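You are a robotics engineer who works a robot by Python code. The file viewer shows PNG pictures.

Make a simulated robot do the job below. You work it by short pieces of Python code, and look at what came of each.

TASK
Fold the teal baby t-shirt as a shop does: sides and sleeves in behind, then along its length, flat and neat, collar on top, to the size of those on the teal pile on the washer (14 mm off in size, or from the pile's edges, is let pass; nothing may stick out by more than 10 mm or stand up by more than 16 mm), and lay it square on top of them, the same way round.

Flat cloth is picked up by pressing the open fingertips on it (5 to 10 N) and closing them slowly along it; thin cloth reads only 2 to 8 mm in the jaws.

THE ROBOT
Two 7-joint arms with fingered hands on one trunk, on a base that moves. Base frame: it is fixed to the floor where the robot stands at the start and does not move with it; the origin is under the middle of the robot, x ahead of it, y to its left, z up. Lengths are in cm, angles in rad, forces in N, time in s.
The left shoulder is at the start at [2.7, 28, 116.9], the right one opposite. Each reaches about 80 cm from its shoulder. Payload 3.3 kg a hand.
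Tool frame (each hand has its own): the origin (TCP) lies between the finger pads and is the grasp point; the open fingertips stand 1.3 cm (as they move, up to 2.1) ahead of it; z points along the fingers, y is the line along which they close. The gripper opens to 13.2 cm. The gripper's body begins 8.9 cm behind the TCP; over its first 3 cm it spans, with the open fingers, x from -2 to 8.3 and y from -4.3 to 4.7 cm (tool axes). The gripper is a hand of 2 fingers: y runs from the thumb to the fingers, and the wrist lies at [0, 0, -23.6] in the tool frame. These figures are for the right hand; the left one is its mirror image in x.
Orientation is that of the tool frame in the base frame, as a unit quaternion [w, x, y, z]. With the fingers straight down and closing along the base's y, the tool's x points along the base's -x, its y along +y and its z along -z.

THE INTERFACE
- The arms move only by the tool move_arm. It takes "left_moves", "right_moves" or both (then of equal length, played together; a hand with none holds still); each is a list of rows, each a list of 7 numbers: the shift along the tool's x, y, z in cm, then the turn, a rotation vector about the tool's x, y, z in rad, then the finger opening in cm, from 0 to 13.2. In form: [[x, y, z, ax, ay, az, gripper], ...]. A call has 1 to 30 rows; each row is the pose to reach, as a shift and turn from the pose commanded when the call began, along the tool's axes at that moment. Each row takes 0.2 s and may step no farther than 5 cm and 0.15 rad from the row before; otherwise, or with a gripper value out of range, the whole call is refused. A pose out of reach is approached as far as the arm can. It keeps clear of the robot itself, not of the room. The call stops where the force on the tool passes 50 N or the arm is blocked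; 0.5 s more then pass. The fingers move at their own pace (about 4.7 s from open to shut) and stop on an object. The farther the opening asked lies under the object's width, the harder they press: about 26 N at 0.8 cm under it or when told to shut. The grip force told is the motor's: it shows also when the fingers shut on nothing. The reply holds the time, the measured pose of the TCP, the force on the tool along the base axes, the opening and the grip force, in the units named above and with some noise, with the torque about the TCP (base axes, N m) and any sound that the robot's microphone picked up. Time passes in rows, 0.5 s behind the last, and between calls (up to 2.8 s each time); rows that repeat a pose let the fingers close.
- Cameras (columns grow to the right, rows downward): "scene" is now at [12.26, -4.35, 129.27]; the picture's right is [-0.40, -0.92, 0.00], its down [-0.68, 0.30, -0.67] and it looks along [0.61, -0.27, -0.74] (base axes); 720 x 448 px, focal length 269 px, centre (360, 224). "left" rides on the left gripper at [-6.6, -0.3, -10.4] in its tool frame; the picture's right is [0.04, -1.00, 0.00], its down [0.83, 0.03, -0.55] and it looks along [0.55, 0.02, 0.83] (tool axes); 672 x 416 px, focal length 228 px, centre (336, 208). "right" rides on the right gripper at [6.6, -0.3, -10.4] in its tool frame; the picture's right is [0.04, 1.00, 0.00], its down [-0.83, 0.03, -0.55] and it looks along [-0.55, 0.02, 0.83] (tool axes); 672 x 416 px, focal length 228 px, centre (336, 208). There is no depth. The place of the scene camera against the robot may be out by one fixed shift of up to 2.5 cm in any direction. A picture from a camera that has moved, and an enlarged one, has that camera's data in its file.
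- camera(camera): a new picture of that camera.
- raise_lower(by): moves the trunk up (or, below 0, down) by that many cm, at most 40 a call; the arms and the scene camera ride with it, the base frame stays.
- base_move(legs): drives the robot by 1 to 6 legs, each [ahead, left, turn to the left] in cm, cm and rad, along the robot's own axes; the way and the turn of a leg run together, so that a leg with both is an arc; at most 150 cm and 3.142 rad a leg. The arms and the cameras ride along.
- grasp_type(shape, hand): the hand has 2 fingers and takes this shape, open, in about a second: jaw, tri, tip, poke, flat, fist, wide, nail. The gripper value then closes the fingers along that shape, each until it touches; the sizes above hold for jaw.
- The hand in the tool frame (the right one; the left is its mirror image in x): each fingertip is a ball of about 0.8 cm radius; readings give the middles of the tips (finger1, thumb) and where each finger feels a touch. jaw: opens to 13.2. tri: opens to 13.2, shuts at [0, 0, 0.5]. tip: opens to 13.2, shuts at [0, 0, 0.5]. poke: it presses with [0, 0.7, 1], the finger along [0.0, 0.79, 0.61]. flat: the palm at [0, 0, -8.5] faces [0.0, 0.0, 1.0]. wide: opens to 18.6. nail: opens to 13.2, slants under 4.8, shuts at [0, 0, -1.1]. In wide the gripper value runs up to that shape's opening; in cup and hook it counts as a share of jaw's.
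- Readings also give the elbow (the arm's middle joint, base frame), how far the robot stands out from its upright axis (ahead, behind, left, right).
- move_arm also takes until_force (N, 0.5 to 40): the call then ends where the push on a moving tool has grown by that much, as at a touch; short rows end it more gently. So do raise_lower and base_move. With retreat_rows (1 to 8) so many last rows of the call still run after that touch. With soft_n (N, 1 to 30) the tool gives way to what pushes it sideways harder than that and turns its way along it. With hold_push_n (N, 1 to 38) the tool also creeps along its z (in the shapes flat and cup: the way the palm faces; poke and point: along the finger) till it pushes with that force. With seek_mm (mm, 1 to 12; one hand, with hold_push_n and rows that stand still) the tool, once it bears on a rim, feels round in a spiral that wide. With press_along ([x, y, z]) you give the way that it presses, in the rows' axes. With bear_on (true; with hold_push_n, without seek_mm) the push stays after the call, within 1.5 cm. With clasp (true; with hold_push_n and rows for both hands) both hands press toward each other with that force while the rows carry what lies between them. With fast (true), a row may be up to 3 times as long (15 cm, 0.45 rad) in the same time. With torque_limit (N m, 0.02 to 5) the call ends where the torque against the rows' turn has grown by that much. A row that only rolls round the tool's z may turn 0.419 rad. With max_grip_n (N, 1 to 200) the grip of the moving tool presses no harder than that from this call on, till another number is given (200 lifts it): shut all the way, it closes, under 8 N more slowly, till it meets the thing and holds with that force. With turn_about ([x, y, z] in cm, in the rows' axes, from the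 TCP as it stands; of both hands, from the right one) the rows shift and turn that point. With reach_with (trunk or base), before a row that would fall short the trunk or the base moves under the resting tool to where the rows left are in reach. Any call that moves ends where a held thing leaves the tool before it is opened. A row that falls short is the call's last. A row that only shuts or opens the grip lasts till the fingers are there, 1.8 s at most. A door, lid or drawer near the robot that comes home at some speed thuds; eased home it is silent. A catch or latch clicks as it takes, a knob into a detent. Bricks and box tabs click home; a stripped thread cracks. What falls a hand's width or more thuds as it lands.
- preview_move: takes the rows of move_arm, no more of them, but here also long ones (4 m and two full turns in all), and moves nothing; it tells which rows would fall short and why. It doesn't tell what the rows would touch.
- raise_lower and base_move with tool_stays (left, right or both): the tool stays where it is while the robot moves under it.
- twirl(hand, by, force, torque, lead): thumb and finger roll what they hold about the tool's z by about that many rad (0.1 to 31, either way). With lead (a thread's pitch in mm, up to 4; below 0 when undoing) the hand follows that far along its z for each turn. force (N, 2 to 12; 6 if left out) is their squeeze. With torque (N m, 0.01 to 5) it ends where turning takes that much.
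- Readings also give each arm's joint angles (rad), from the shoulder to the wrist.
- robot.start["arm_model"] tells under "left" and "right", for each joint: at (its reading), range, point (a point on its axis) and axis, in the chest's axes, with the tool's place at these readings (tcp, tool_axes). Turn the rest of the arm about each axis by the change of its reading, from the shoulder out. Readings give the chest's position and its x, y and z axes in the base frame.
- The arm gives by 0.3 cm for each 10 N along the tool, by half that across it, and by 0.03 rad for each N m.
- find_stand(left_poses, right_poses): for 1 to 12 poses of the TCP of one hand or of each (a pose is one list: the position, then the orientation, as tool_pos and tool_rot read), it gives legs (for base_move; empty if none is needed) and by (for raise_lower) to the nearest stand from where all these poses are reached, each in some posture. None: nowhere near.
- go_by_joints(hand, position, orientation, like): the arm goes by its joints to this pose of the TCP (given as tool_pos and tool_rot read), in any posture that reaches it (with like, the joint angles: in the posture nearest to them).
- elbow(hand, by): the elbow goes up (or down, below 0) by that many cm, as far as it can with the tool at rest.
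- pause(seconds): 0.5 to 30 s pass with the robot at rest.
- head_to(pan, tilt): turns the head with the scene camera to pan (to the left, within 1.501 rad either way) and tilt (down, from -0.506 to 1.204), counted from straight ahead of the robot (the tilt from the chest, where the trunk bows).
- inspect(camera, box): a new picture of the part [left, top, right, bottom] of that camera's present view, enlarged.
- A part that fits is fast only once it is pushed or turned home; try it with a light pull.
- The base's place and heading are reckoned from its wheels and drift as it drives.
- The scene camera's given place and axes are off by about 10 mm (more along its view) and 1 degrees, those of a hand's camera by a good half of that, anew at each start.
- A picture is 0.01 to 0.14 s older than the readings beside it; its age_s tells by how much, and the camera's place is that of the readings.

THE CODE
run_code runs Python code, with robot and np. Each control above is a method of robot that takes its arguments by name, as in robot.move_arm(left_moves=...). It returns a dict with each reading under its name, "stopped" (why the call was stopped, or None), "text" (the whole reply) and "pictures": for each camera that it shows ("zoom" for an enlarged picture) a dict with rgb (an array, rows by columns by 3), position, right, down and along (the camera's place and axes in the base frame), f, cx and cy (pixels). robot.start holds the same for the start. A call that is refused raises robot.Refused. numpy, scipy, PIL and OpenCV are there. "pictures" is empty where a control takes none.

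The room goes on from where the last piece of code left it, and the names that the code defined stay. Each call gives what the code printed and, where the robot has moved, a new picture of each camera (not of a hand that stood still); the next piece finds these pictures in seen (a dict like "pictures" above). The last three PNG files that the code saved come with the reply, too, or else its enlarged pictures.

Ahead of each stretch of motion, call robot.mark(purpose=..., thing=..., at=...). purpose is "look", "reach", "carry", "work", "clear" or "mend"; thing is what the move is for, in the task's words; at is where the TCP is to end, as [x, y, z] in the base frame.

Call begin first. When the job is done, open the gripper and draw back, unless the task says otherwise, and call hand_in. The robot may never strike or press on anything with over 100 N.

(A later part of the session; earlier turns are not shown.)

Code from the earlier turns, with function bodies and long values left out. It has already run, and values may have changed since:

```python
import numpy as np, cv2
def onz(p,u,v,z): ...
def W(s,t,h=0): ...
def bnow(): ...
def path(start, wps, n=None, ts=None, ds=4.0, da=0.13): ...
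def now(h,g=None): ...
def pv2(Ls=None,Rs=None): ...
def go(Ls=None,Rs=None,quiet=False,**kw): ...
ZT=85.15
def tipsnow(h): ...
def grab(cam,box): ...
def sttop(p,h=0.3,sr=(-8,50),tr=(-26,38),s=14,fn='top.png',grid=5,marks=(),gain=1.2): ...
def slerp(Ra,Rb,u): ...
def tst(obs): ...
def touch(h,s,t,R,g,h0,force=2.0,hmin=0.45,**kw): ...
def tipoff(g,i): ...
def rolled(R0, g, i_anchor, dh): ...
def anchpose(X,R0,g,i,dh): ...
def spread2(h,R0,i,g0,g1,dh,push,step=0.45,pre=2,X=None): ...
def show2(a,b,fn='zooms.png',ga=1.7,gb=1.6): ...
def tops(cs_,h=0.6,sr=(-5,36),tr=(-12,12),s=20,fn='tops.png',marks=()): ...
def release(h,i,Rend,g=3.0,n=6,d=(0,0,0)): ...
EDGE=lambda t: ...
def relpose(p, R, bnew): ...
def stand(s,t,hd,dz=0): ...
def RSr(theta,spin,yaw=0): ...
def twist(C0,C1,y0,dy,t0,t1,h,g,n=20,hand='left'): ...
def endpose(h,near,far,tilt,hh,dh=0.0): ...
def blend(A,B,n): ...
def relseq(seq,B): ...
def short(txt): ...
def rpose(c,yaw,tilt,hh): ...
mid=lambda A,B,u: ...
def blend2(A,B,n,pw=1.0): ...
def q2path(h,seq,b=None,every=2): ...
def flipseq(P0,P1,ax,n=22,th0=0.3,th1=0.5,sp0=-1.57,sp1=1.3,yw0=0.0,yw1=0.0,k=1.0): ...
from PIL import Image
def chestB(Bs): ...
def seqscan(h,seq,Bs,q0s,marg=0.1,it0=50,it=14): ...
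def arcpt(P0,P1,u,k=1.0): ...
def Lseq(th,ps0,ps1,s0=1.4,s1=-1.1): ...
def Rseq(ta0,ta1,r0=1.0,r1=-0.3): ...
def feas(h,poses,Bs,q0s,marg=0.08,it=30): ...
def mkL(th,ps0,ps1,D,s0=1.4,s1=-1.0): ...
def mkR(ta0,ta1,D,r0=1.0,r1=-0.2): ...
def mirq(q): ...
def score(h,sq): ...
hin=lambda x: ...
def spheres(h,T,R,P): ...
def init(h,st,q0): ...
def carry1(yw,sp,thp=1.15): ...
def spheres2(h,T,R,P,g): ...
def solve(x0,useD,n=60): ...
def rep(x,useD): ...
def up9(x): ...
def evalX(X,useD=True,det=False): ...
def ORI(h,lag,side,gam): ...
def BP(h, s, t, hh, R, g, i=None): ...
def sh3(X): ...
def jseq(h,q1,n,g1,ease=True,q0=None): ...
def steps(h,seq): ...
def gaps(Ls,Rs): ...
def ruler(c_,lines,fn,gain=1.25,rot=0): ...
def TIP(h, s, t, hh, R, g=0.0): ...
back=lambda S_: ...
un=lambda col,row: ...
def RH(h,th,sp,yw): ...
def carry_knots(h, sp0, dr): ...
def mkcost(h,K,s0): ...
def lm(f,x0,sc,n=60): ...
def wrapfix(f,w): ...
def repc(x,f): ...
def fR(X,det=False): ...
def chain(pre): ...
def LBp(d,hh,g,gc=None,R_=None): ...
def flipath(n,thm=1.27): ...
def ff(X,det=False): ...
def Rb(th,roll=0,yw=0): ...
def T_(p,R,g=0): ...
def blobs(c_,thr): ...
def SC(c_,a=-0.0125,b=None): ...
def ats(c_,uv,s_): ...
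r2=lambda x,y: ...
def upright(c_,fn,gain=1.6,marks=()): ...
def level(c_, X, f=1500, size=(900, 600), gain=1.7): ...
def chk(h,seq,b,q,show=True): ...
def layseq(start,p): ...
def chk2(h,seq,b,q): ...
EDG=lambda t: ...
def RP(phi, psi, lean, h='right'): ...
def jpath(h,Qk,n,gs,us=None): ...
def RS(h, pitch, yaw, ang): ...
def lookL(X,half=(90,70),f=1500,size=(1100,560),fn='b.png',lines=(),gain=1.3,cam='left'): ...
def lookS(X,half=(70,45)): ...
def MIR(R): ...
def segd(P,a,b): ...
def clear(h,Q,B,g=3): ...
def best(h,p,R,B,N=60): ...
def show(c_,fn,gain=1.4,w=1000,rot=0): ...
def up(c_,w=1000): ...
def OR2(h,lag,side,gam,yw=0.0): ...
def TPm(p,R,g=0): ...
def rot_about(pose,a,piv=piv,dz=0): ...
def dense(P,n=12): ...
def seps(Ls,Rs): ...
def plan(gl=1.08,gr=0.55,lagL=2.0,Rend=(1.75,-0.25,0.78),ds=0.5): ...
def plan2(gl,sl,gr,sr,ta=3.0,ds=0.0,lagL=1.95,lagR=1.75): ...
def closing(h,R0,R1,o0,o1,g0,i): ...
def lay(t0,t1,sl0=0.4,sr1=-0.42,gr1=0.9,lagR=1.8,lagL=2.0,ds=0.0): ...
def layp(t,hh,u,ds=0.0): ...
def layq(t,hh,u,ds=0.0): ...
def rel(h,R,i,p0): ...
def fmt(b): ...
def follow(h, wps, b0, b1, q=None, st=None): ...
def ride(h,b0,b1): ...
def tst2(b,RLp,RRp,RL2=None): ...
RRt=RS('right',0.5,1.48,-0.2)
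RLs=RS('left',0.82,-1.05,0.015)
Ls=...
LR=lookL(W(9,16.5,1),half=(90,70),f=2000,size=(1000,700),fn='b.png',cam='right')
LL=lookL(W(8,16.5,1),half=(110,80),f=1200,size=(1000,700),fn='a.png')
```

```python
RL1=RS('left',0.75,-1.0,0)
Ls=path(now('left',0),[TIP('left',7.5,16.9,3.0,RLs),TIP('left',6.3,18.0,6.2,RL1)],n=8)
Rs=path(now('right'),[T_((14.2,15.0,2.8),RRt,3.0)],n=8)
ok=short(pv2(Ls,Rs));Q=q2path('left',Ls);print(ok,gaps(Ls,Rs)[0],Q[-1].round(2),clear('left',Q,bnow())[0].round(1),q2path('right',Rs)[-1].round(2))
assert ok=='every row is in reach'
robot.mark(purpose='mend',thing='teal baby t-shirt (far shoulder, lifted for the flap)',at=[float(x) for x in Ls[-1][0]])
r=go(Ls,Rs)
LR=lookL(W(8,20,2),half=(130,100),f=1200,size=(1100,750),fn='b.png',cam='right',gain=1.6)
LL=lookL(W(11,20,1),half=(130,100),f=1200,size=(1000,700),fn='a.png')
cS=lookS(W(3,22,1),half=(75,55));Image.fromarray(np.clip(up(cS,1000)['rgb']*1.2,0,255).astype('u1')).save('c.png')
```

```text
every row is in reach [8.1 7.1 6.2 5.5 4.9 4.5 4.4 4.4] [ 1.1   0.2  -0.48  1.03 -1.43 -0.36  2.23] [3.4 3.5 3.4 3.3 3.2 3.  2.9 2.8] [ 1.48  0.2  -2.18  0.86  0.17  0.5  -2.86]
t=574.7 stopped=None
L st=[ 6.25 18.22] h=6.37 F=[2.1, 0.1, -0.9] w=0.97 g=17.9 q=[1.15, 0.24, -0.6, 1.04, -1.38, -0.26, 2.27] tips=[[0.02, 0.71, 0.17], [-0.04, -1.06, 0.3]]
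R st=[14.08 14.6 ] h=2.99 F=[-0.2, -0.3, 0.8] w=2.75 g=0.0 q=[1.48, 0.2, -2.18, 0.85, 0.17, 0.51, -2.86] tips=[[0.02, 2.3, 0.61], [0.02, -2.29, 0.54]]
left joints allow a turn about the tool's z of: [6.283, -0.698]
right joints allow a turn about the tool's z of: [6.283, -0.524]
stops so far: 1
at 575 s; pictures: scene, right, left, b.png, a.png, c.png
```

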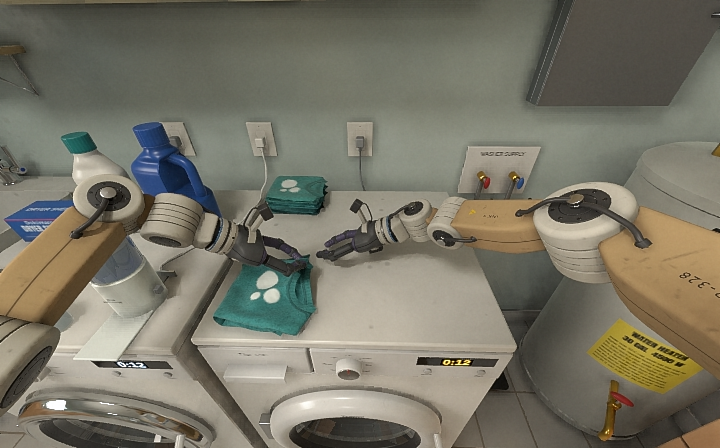

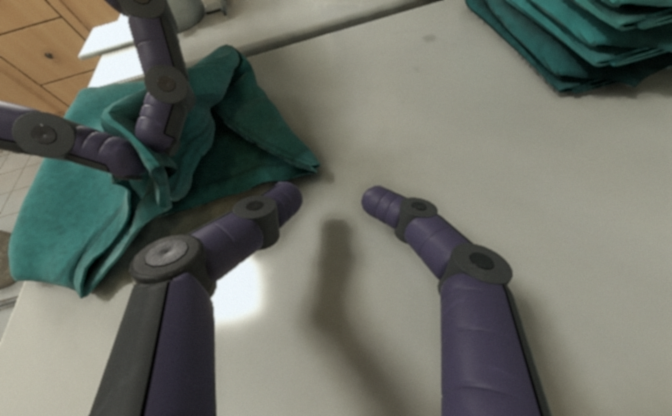

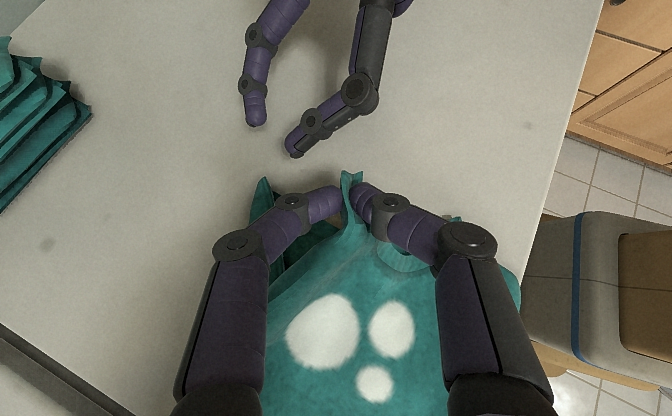

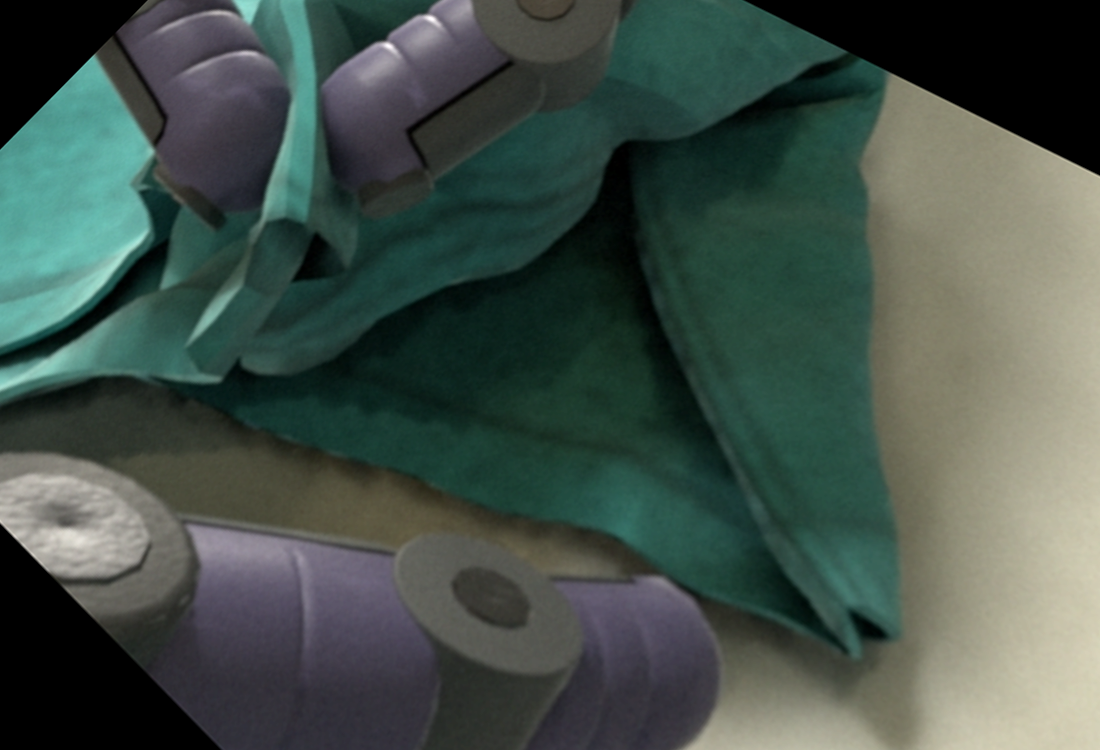

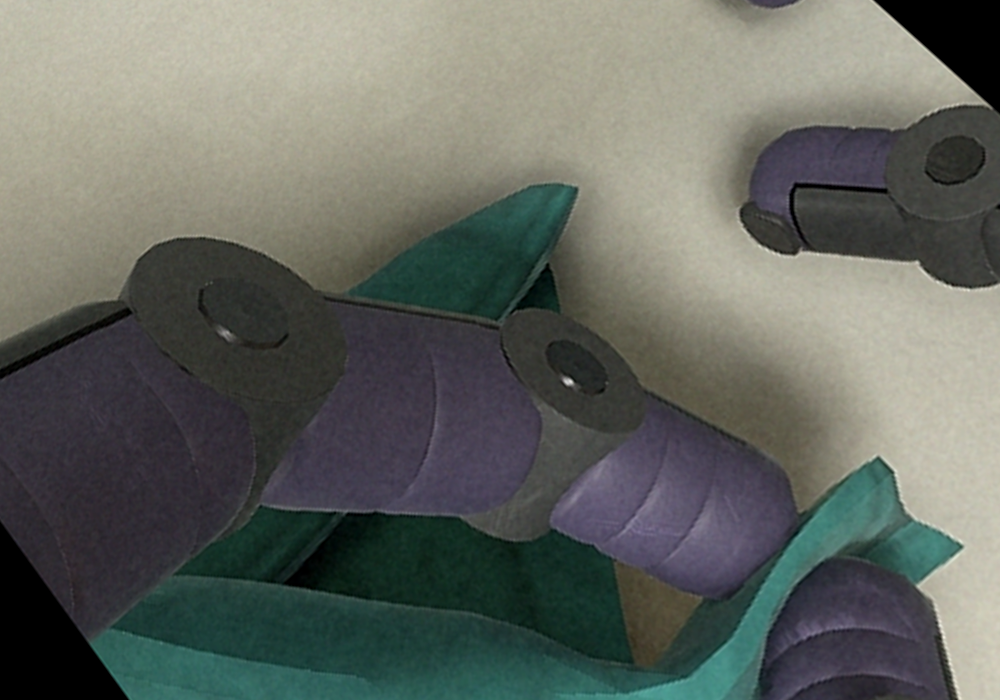

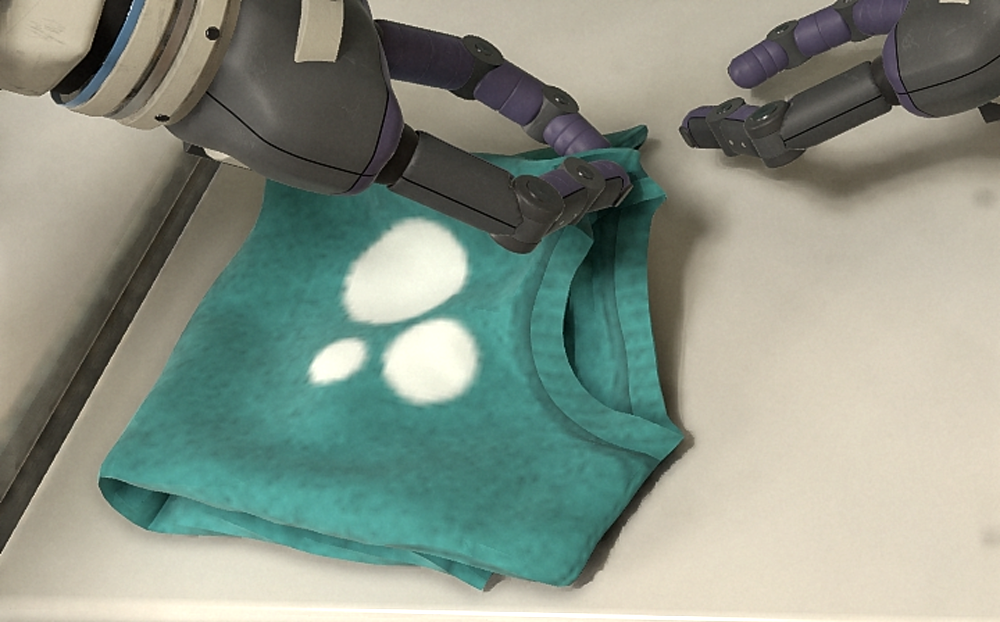

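```python
print(tst([(LL,577,187),(LR,857,657)]),tst([(LL,550,184),(LR,899,637)]))
print('seam',tst([(LL,510,308),(LR,775,545)]),tst([(LL,345,515),(LR,660,300)]),tst([(LL,285,582),(LR,640,220)]))
print('outer',tst([(LL,440,228),(LR,893,520)]),tst([(LL,355,293),(LR,875,420)]))
for uv in [(630,545),(430,485),(230,420)]: print('hem',sh3(onz(LR,*uv,ZT+0.3)))
print('neck',tst([(LL,960,547),(LR,222,380)]))
print([sh3(x) for x in tipsnow('right')])
```

```text
(array([13.36, 18.31,  1.25]), array([0.08, 0.08])) (array([13.61, 18.77,  1.23]), array([0.04, 0.04]))
seam (array([11.7 , 19.71,  0.87]), array([0.01, 0.01])) (array([ 8.54, 22.52,  1.93]), array([0.09, 0.09])) (array([ 7.67, 23.36,  2.6 ]), array([0.05, 0.05]))
outer (array([13.  , 20.58,  1.31]), array([0.06, 0.06])) (array([12.12, 22.06,  1.48]), array([0.01, 0.01]))
hem [ 9.82 19.15  0.3 ]
hem [ 6.75 18.65  0.3 ]
hem [ 3.26 18.18  0.3 ]
neck (array([ 6.51, 15.48,  4.59]), array([0.09, 0.09]))
[array([16.36, 14.72,  2.33]), array([11.91, 15.5 ,  3.14])]
at 575 s; pictures: none, as the robot has not moved
```

```python
RRp=RS('right',0.5,1.52,-0.11)
Rs=path(now('right'),[T_((13.1,17.4,1.7),RRp,2.5),T_((12.7,19.9,1.15),RRp,2.4)],n=6)
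ok=short(pv2(None,Rs));print(ok,q2path('right',Rs)[-1].round(2),gaps([now('left',0)]*6,Rs)[0])
assert ok=='every row is in reach'
robot.mark(purpose='mend',thing='teal baby t-shirt (far hem flap)',at=[float(x) for x in Rs[-1][0]])
r=go(None,Rs);print([sh3(x) for x in tipsnow('right')])
LR=lookL(W(12.5,20,1),half=(110,80),f=1500,size=(1000,700),fn='b.png',cam='right',gain=1.6)
LL=lookL(W(12.5,20,1),half=(90,70),f=1700,size=(1000,700),fn='a.png')
```

```text
every row is in reach [ 1.37 -0.   -2.18  0.56  0.18  0.61 -2.93] [4.1 3.6 3.1 2.5 2.  1.6]
t=576.5 stopped=None
L st=[ 6.24 18.25] h=6.38 F=[2.1, 0.2, -0.9] w=0.97 g=18.2 q=[1.14, 0.24, -0.6, 1.04, -1.38, -0.26, 2.27] tips=[[0.02, 0.71, 0.17], [-0.04, -1.06, 0.3]]
R st=[12.81 19.6 ] h=1.32 F=[-0.2, -0.2, 0.6] w=2.32 g=0.0 q=[1.36, -0.04, -2.16, 0.45, 0.17, 0.67, -2.92] tips=[[0.05, 1.9, 0.67], [0.03, -2.06, 0.5]]
right joints allow a turn about the tool's z of: [6.283, -0.349]
stops so far: 1
[array([14.72, 20.02,  0.86]), array([10.79, 20.26,  1.31])]
at 577 s; pictures: scene, right, b.png, a.png
```

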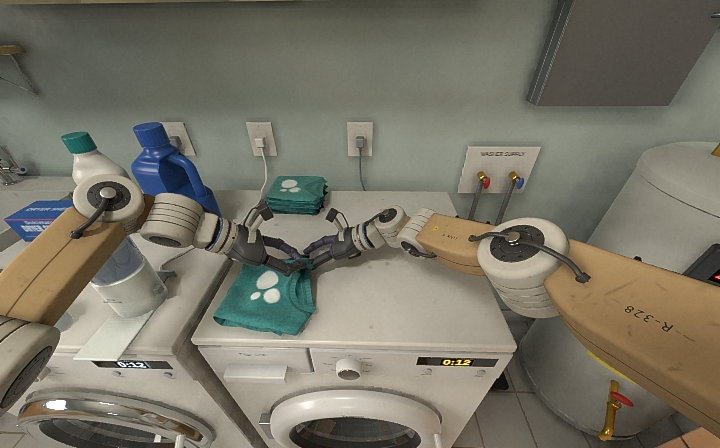

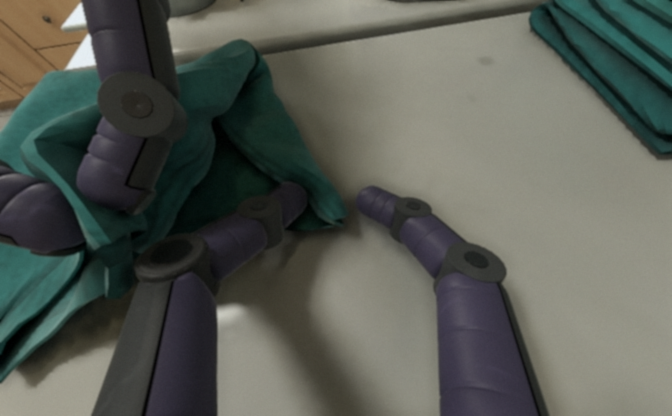

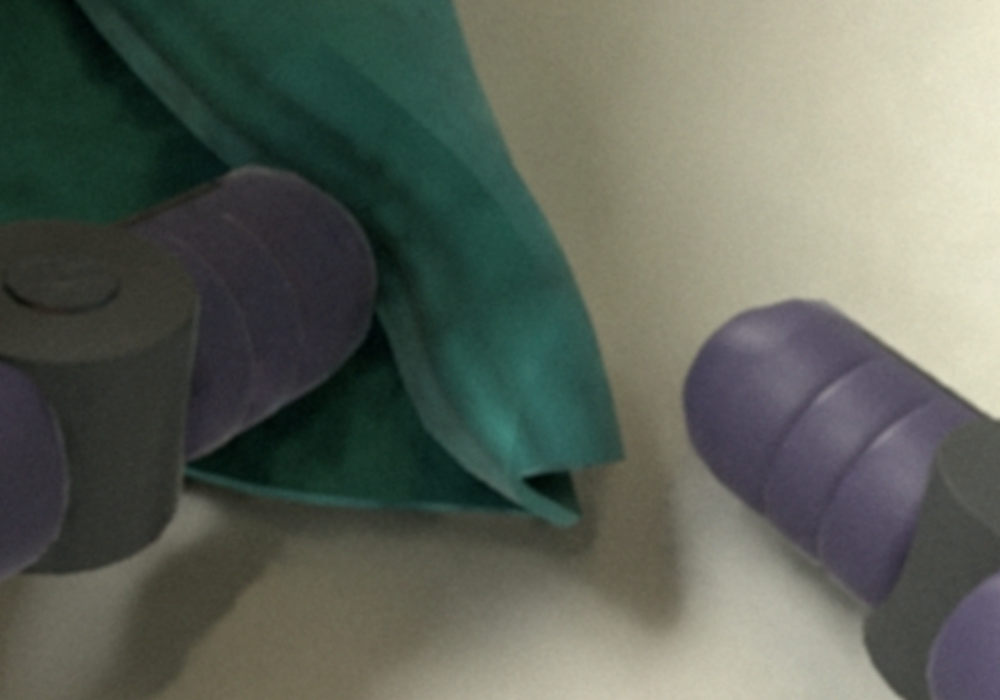

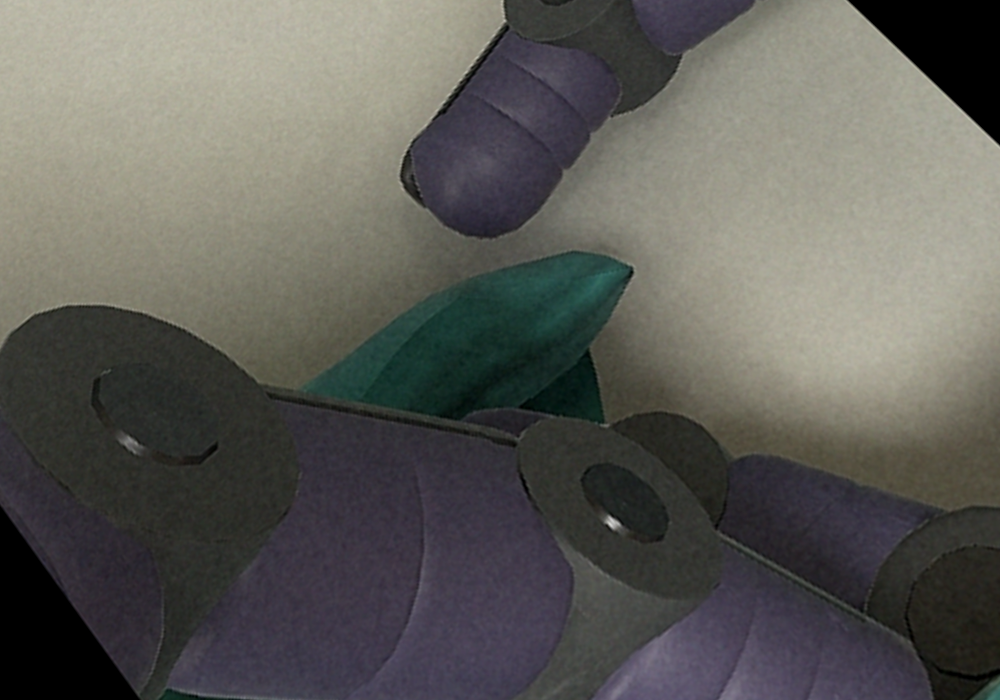

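```python
Rs=[T_((s_,19.9,h_),RRp,g_) for s_,h_,g_ in ((12.6,1.15,1.95),(12.5,1.12,1.6),(12.4,1.1,1.25),(12.3,1.1,0),(12.25,1.12,0),(12.2,1.15,0),(12.2,1.2,0),(12.2,1.2,0),(12.2,1.2,0))]
RL2=RS('left',0.62,-0.72,0)
Ls=path(now('left',0),[TIP('left',3.8,19.8,10.0,RL2)],n=7)
ok=short(pv2(Ls+[Ls[-1]]*2,Rs));Q=q2path('left',Ls);print(ok,Q[-1].round(2),clear('left',Q,bnow())[0].round(1))
assert ok=='every row is in reach'
r=go(Ls,Rs,max_grip_n=18);print([sh3(x) for x in tipsnow('right')])
LR=lookL(W(8,20,2),half=(150,110),f=900,size=(1100,750),fn='b.png',cam='right',gain=1.7)
LL=lookL(W(12,20,1),half=(90,70),f=1700,size=(1000,700),fn='a.png')
cS=lookS(W(3,22,1),half=(75,55));Image.fromarray(np.clip(up(cS,1000)['rgb']*1.2,0,255).astype('u1')).save('c.png')
```

```text
every row is in reach [ 0.87  0.36 -0.42  1.67 -1.35 -0.47  2.71] [3.5 3.9 4.3 4.5 4.7 4.9 5.1]
t=579.2 stopped=None
L st=[ 3.71 20.03] h=10.09 F=[2.7, 0.2, -1.3] w=0.93 g=18.0 q=[0.92, 0.44, -0.54, 1.68, -1.25, -0.4, 2.74] tips=[[-0.02, 0.68, 0.23], [-0.04, -1.06, 0.3]]
R st=[12.05 19.44] h=1.55 F=[-0.3, -0.1, 0.5] w=1.03 g=17.9 q=[1.42, 0.02, -2.19, 0.65, 0.17, 0.55, -2.91] tips=[[-0.05, 0.59, 0.16], [0.06, -1.0, 0.24]]
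left_mean force: [2.69, 0.36, -1.34]
right_mean force: [-0.18, 0.05, 0.63]
left joints allow a turn about the tool's z of: [6.109, -0.349]
right joints allow a turn about the tool's z of: [6.283, -0.524]
stops so far: 1
[array([12.64, 19.49,  1.37]), array([11.08, 19.79,  1.58])]
at 579 s; pictures: scene, right, left, b.png, a.png, c.png
```

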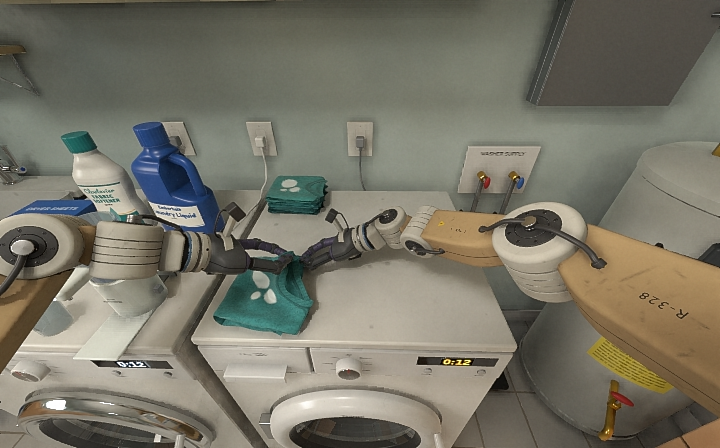

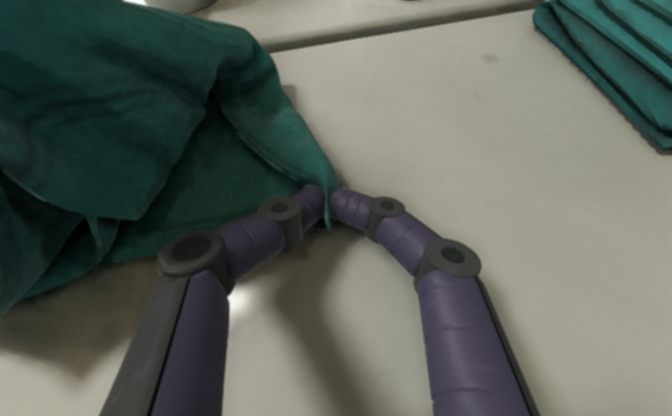

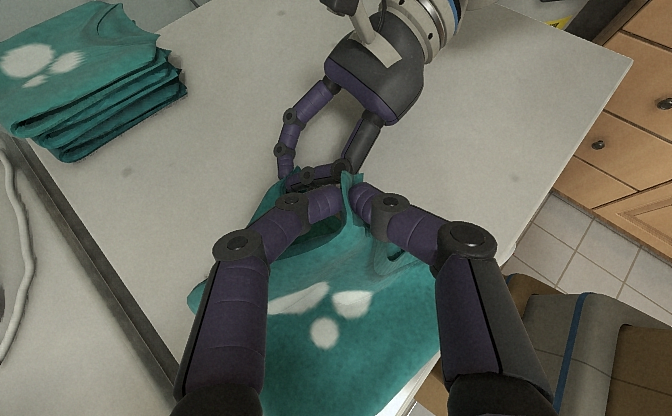

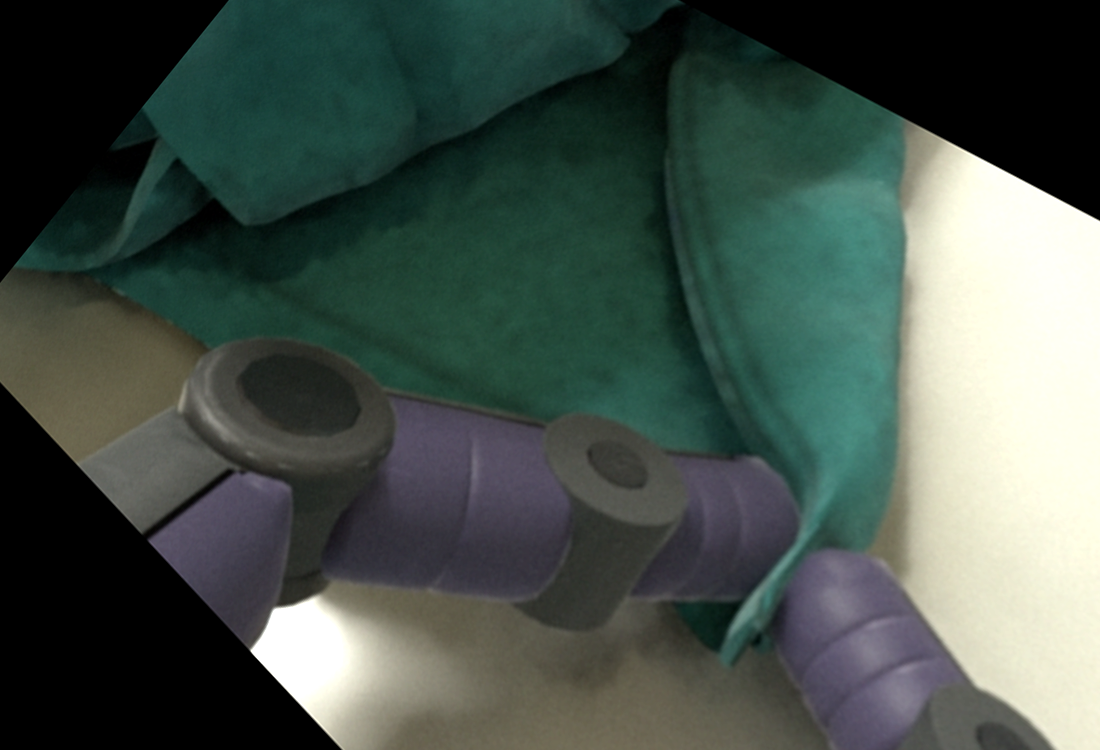

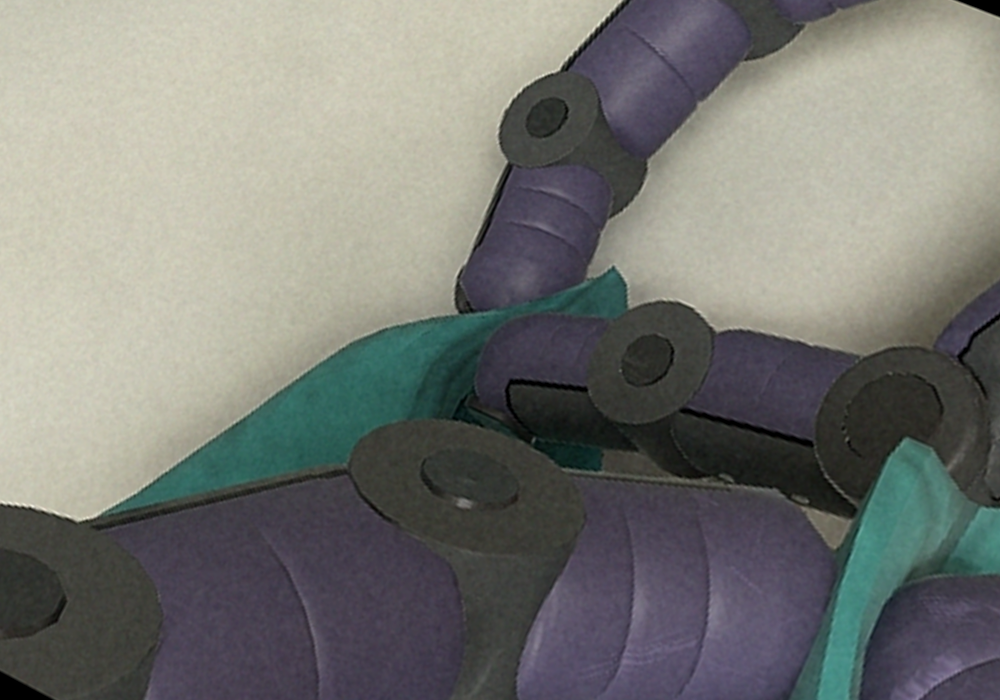

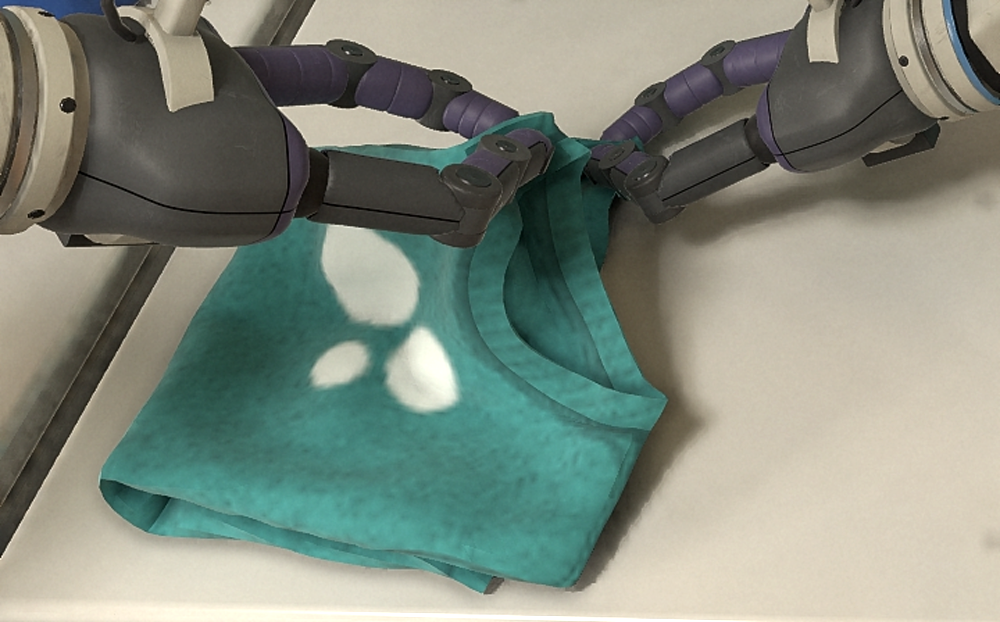

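```python
RR2=RS('right',0.48,1.66,-0.14)
Rs=path(now('right',0),[TIP('right',10.4,19.6,2.3,RRp),TIP('right',8.2,19.55,2.5,slerp(RRp,RR2,0.6)),TIP('right',6.4,19.5,1.9,RR2)],n=10)
ok=short(pv2(None,Rs));print(ok,q2path('right',Rs)[-1].round(2),gaps([now('left',0)]*10,Rs)[0])
assert ok=='every row is in reach'
robot.mark(purpose='mend',thing='teal baby t-shirt (far hem flap)',at=[float(x) for x in Rs[-1][0]])
r=go(None,Rs);print([sh3(x) for x in tipsnow('right')])
cR=grab('right',[150,20,560,300]);sttop(cR,h=0.8,sr=(-2,14),tr=(14,34),s=50,fn='a.png',grid=1,gain=1.7)
LR=lookL(W(5,21,2),half=(190,130),f=800,size=(1100,750),fn='b.png',cam='right',gain=1.8)
LL=lookL(W(9,22,1),half=(90,90),f=1500,size=(1000,700),fn='c.png')
```

```text
every row is in reach [ 1.47  0.11 -2.22  0.92  0.23  0.51 -2.95] [5.9 5.5 5.3 5.1 4.8 4.6 4.4 4.3 4.4 4.5]
t=582.2 stopped=None
L st=[ 3.71 20.03] h=10.09 F=[2.8, 0.2, -1.3] w=0.93 g=18.1 q=[0.92, 0.44, -0.54, 1.68, -1.25, -0.4, 2.74] tips=[[-0.02, 0.68, 0.23], [-0.04, -1.06, 0.3]]
R st=[ 6.66 19.29] h=1.84 F=[-0.1, -0.1, 0.6] w=1.01 g=18.0 q=[1.47, 0.11, -2.22, 0.9, 0.23, 0.52, -2.95] tips=[[-0.05, 0.59, 0.16], [0.06, -1.0, 0.24]]
right joints allow a turn about the tool's z of: [6.283, -0.349]
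stops so far: 1
[array([ 7.23, 19.42,  1.65]), array([ 5.66, 19.51,  1.91])]
at 582 s; pictures: scene, right, a.png, b.png, c.png
```

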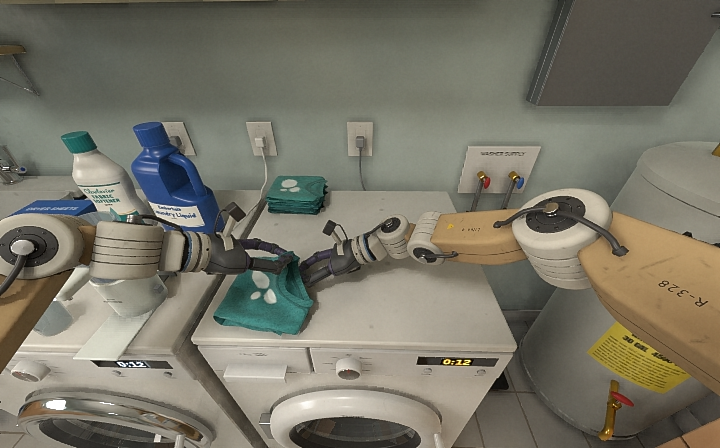

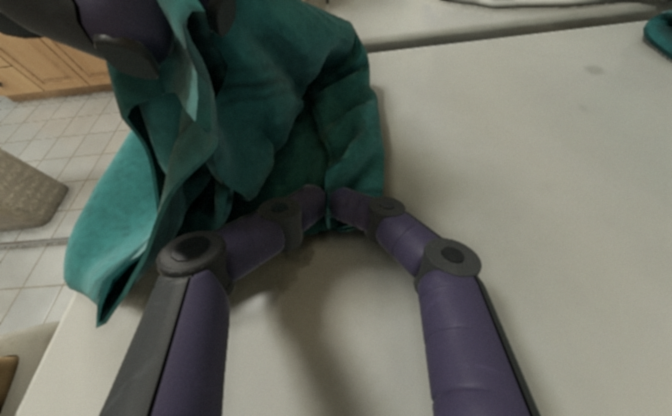

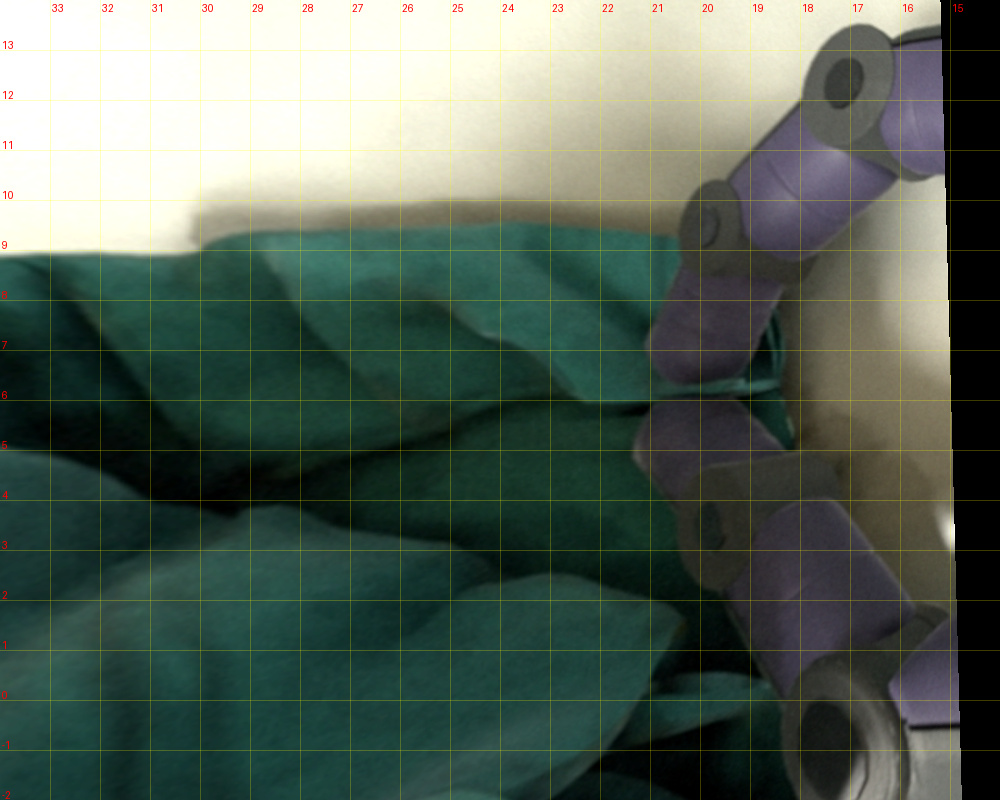

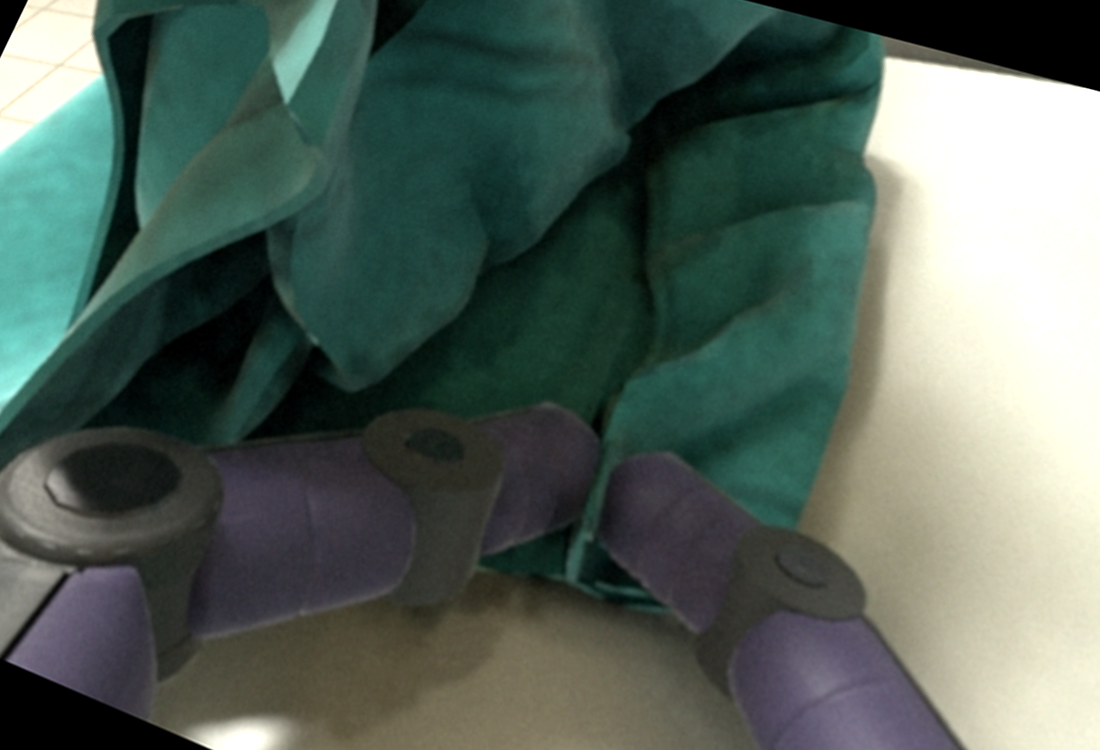

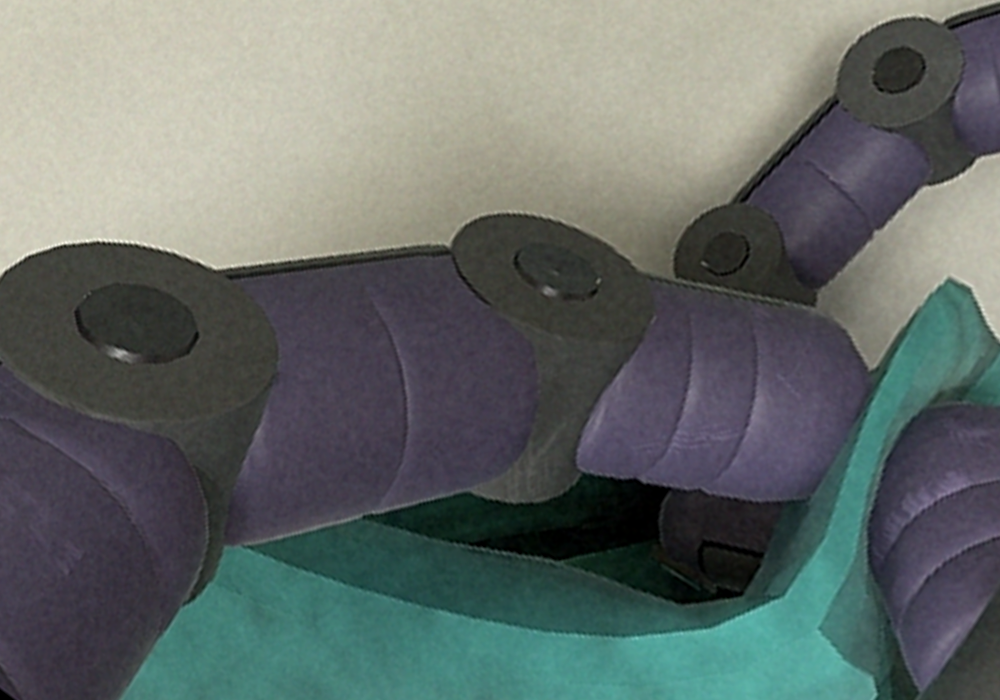

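```python
PL=lookL(W(39,28,4.5),half=(120,90),f=1700,size=(1100,700),fn='a.png',gain=1.6)
cP=lookS(W(39,28,4.5),half=(45,30));cPk=up(cP,1100);Image.fromarray(np.clip(cPk['rgb']*1.3,0,255).astype('u1')).save('b.png')
cS=lookS(W(0,22,1),half=(62,45));cSk=up(cS,1100);Image.fromarray(np.clip(cSk['rgb']*1.2,0,255).astype('u1')).save('c.png')
print(sh3(PL['position']),sh3(cP['position']))
```

```text
[ 0.2  23.36 21.46] [-32.54   0.71  46.35]
at 582 s; pictures: a.png, b.png, c.png
```

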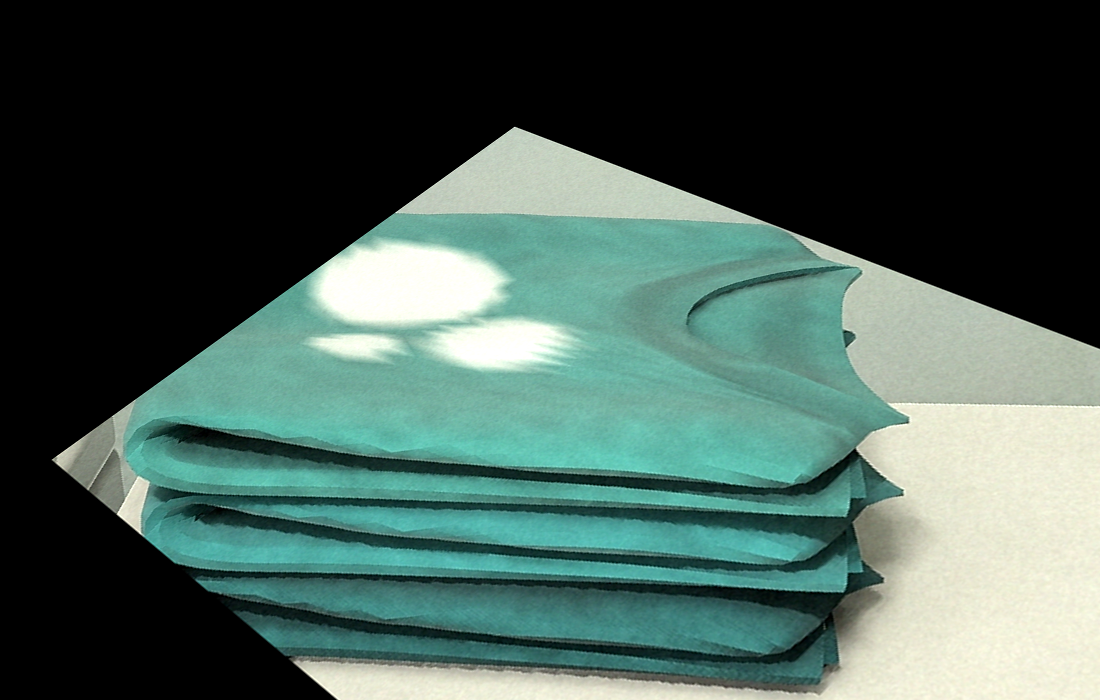

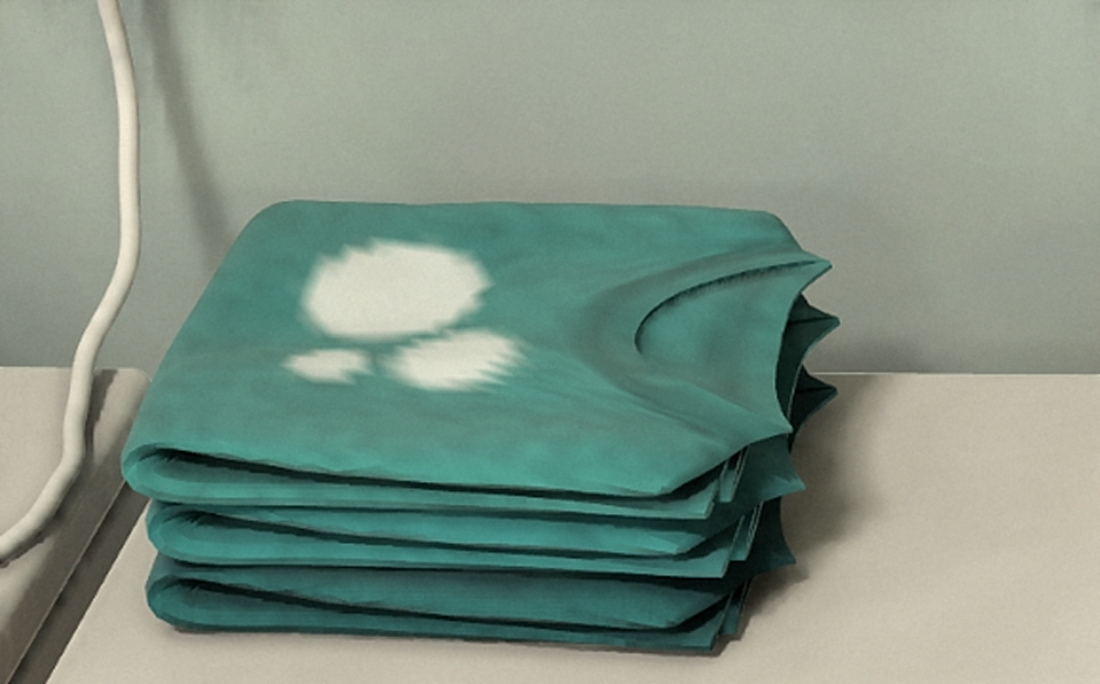

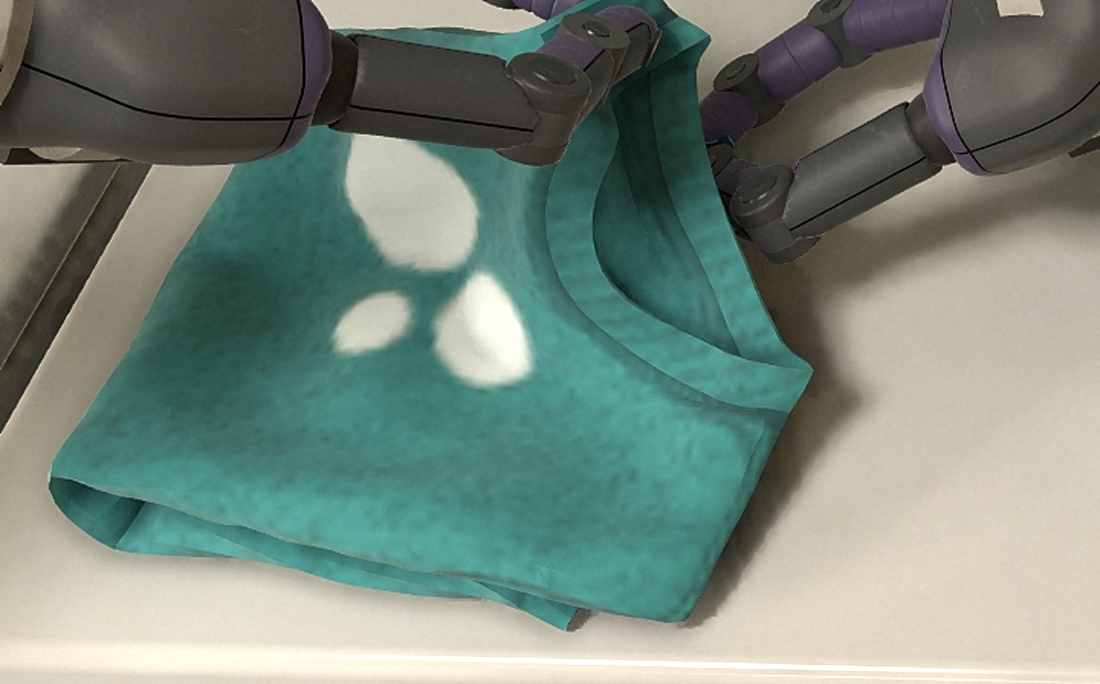

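```python
for n,a,b in [('near neck',(908,418),(792,430)),('far neck',(861,270),(831,264)),('near sh',(800,487),(665,494)),('far sh',(790,230),(777,215)),('hem near',(850,517),(712,519)),('hem near bottom',(820,686),(712,648)),('neck low',(688,320),(637,345))]:
    print(n,tst([(PL,*a),(cPk,*b)]),sh3(onz(cPk,*b,ZT+4.9)))
for n,uv,h_ in [('near sh',(688,622),0.7),('near hem',(568,630),0.2),('near edge',(420,572),1.4),('near low edge',(420,596),0.4),('fold near top',(52,478),2.3),('fold near low',(118,549),0.3)]:
    print(n,sh3(onz(cSk,*uv,ZT+h_)))
print('washer edge',[sh3(onz(cSk,*uv,ZT)) for uv in [(500,662),(1000,672)]])
```

```text
near neck (array([32.94, 19.7 ,  5.92]), array([0.06, 0.06])) [34.47 20.14  4.9 ]
far neck (array([40.84, 20.36,  6.32]), array([0.03, 0.03])) [43.51 21.08  4.9 ]
near sh (array([29.28, 22.02,  6.11]), array([0.03, 0.03])) [31.09 22.65  4.9 ]
far sh (array([42.49, 22.18,  6.81]), array([0.11, 0.11])) [46.31 23.31  4.9 ]
hem near (array([29.56, 21.01,  5.33]), array([0.07, 0.07])) [30.07 21.17  4.9 ]
hem near bottom (array([29.33, 21.36,  1.55]), array([0.07, 0.07])) [24.59 19.79  4.9 ]
neck low (array([35.49, 24.4 ,  6.78]), array([0.15, 0.15])) [38.44 25.38  4.9 ]
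near sh [-7.27 15.99  0.7 ]
near hem [-7.53 18.99  0.2 ]
near edge [-7.13 22.63  1.4 ]
near low edge [-7.18 22.85  0.4 ]
fold near top [-6.21 32.37  2.3 ]
fold near low [-6.75 31.01  0.3 ]
washer edge [array([-8.4 , 20.41,  0.  ]), array([-7.29,  8.41,  0.  ])]
at 582 s; pictures: none, as the robot has not moved
```

```python
RL3=RS('left',0.48,-0.62,0)
Ls=path(now('left',0),[TIP('left',2.0,21.2,10.9,slerp(RL2,RL3,0.5)),TIP('left',-0.2,22.6,10.9,RL3)],n=8)
Rs=path(now('right',0),[TIP('right',5.4,19.25,1.8,RR2),TIP('right',4.6,19.0,1.55,RR2)],n=8)
ok=short(pv2(Ls,Rs));Q=q2path('left',Ls);print(ok,Q[-1].round(2),clear('left',Q,bnow())[0].round(1),gaps(Ls,Rs)[0])
assert ok=='every row is in reach' and clear('left',Q,bnow())[0].min()>1.5
r=go(Ls,Rs);print([sh3(x) for x in tipsnow('right')])
cR=grab('right',[150,20,560,300]);sttop(cR,h=0.8,sr=(-4,12),tr=(14,34),s=50,fn='a.png',grid=1,gain=1.7)
LR=lookL(W(3,21,2),half=(190,130),f=800,size=(1100,750),fn='b.png',cam='right',gain=1.8)
cS=lookS(W(0,22,3),half=(70,52));cSk=up(cS,1100);Image.fromarray(np.clip(cSk['rgb']*1.2,0,255).astype('u1')).save('c.png')
```

```text
every row is in reach [ 0.65  0.59 -0.39  2.01 -1.12 -0.42  2.79] [5.1 5.1 5.2 5.3 5.3 5.2 5.1 5.2] [5.2 5.5 5.9 6.3 6.7 7.  7.4 7.8]
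t=585.0 stopped=None
L st=[-0.2  22.96] h=10.94 F=[2.7, 0.4, -1.8] w=0.93 g=18.3 q=[0.67, 0.58, -0.39, 1.99, -1.13, -0.42, 2.8] tips=[[-0.02, 0.68, 0.23], [-0.04, -1.06, 0.3]]
R st=[ 4.8  18.84] h=1.66 F=[-0.1, 0.1, 0.9] w=1.01 g=18.3 q=[1.5, 0.14, -2.24, 1.04, 0.23, 0.44, -2.96] tips=[[-0.05, 0.59, 0.16], [0.06, -1.0, 0.24]]
left joints allow a turn about the tool's z of: [5.934, -0.175]
right joints allow a turn about the tool's z of: [6.283, -0.175]
stops so far: 1
[array([ 5.36, 18.97,  1.47]), array([ 3.79, 19.05,  1.72])]
at 585 s; pictures: scene, right, left, a.png, b.png, c.png
```

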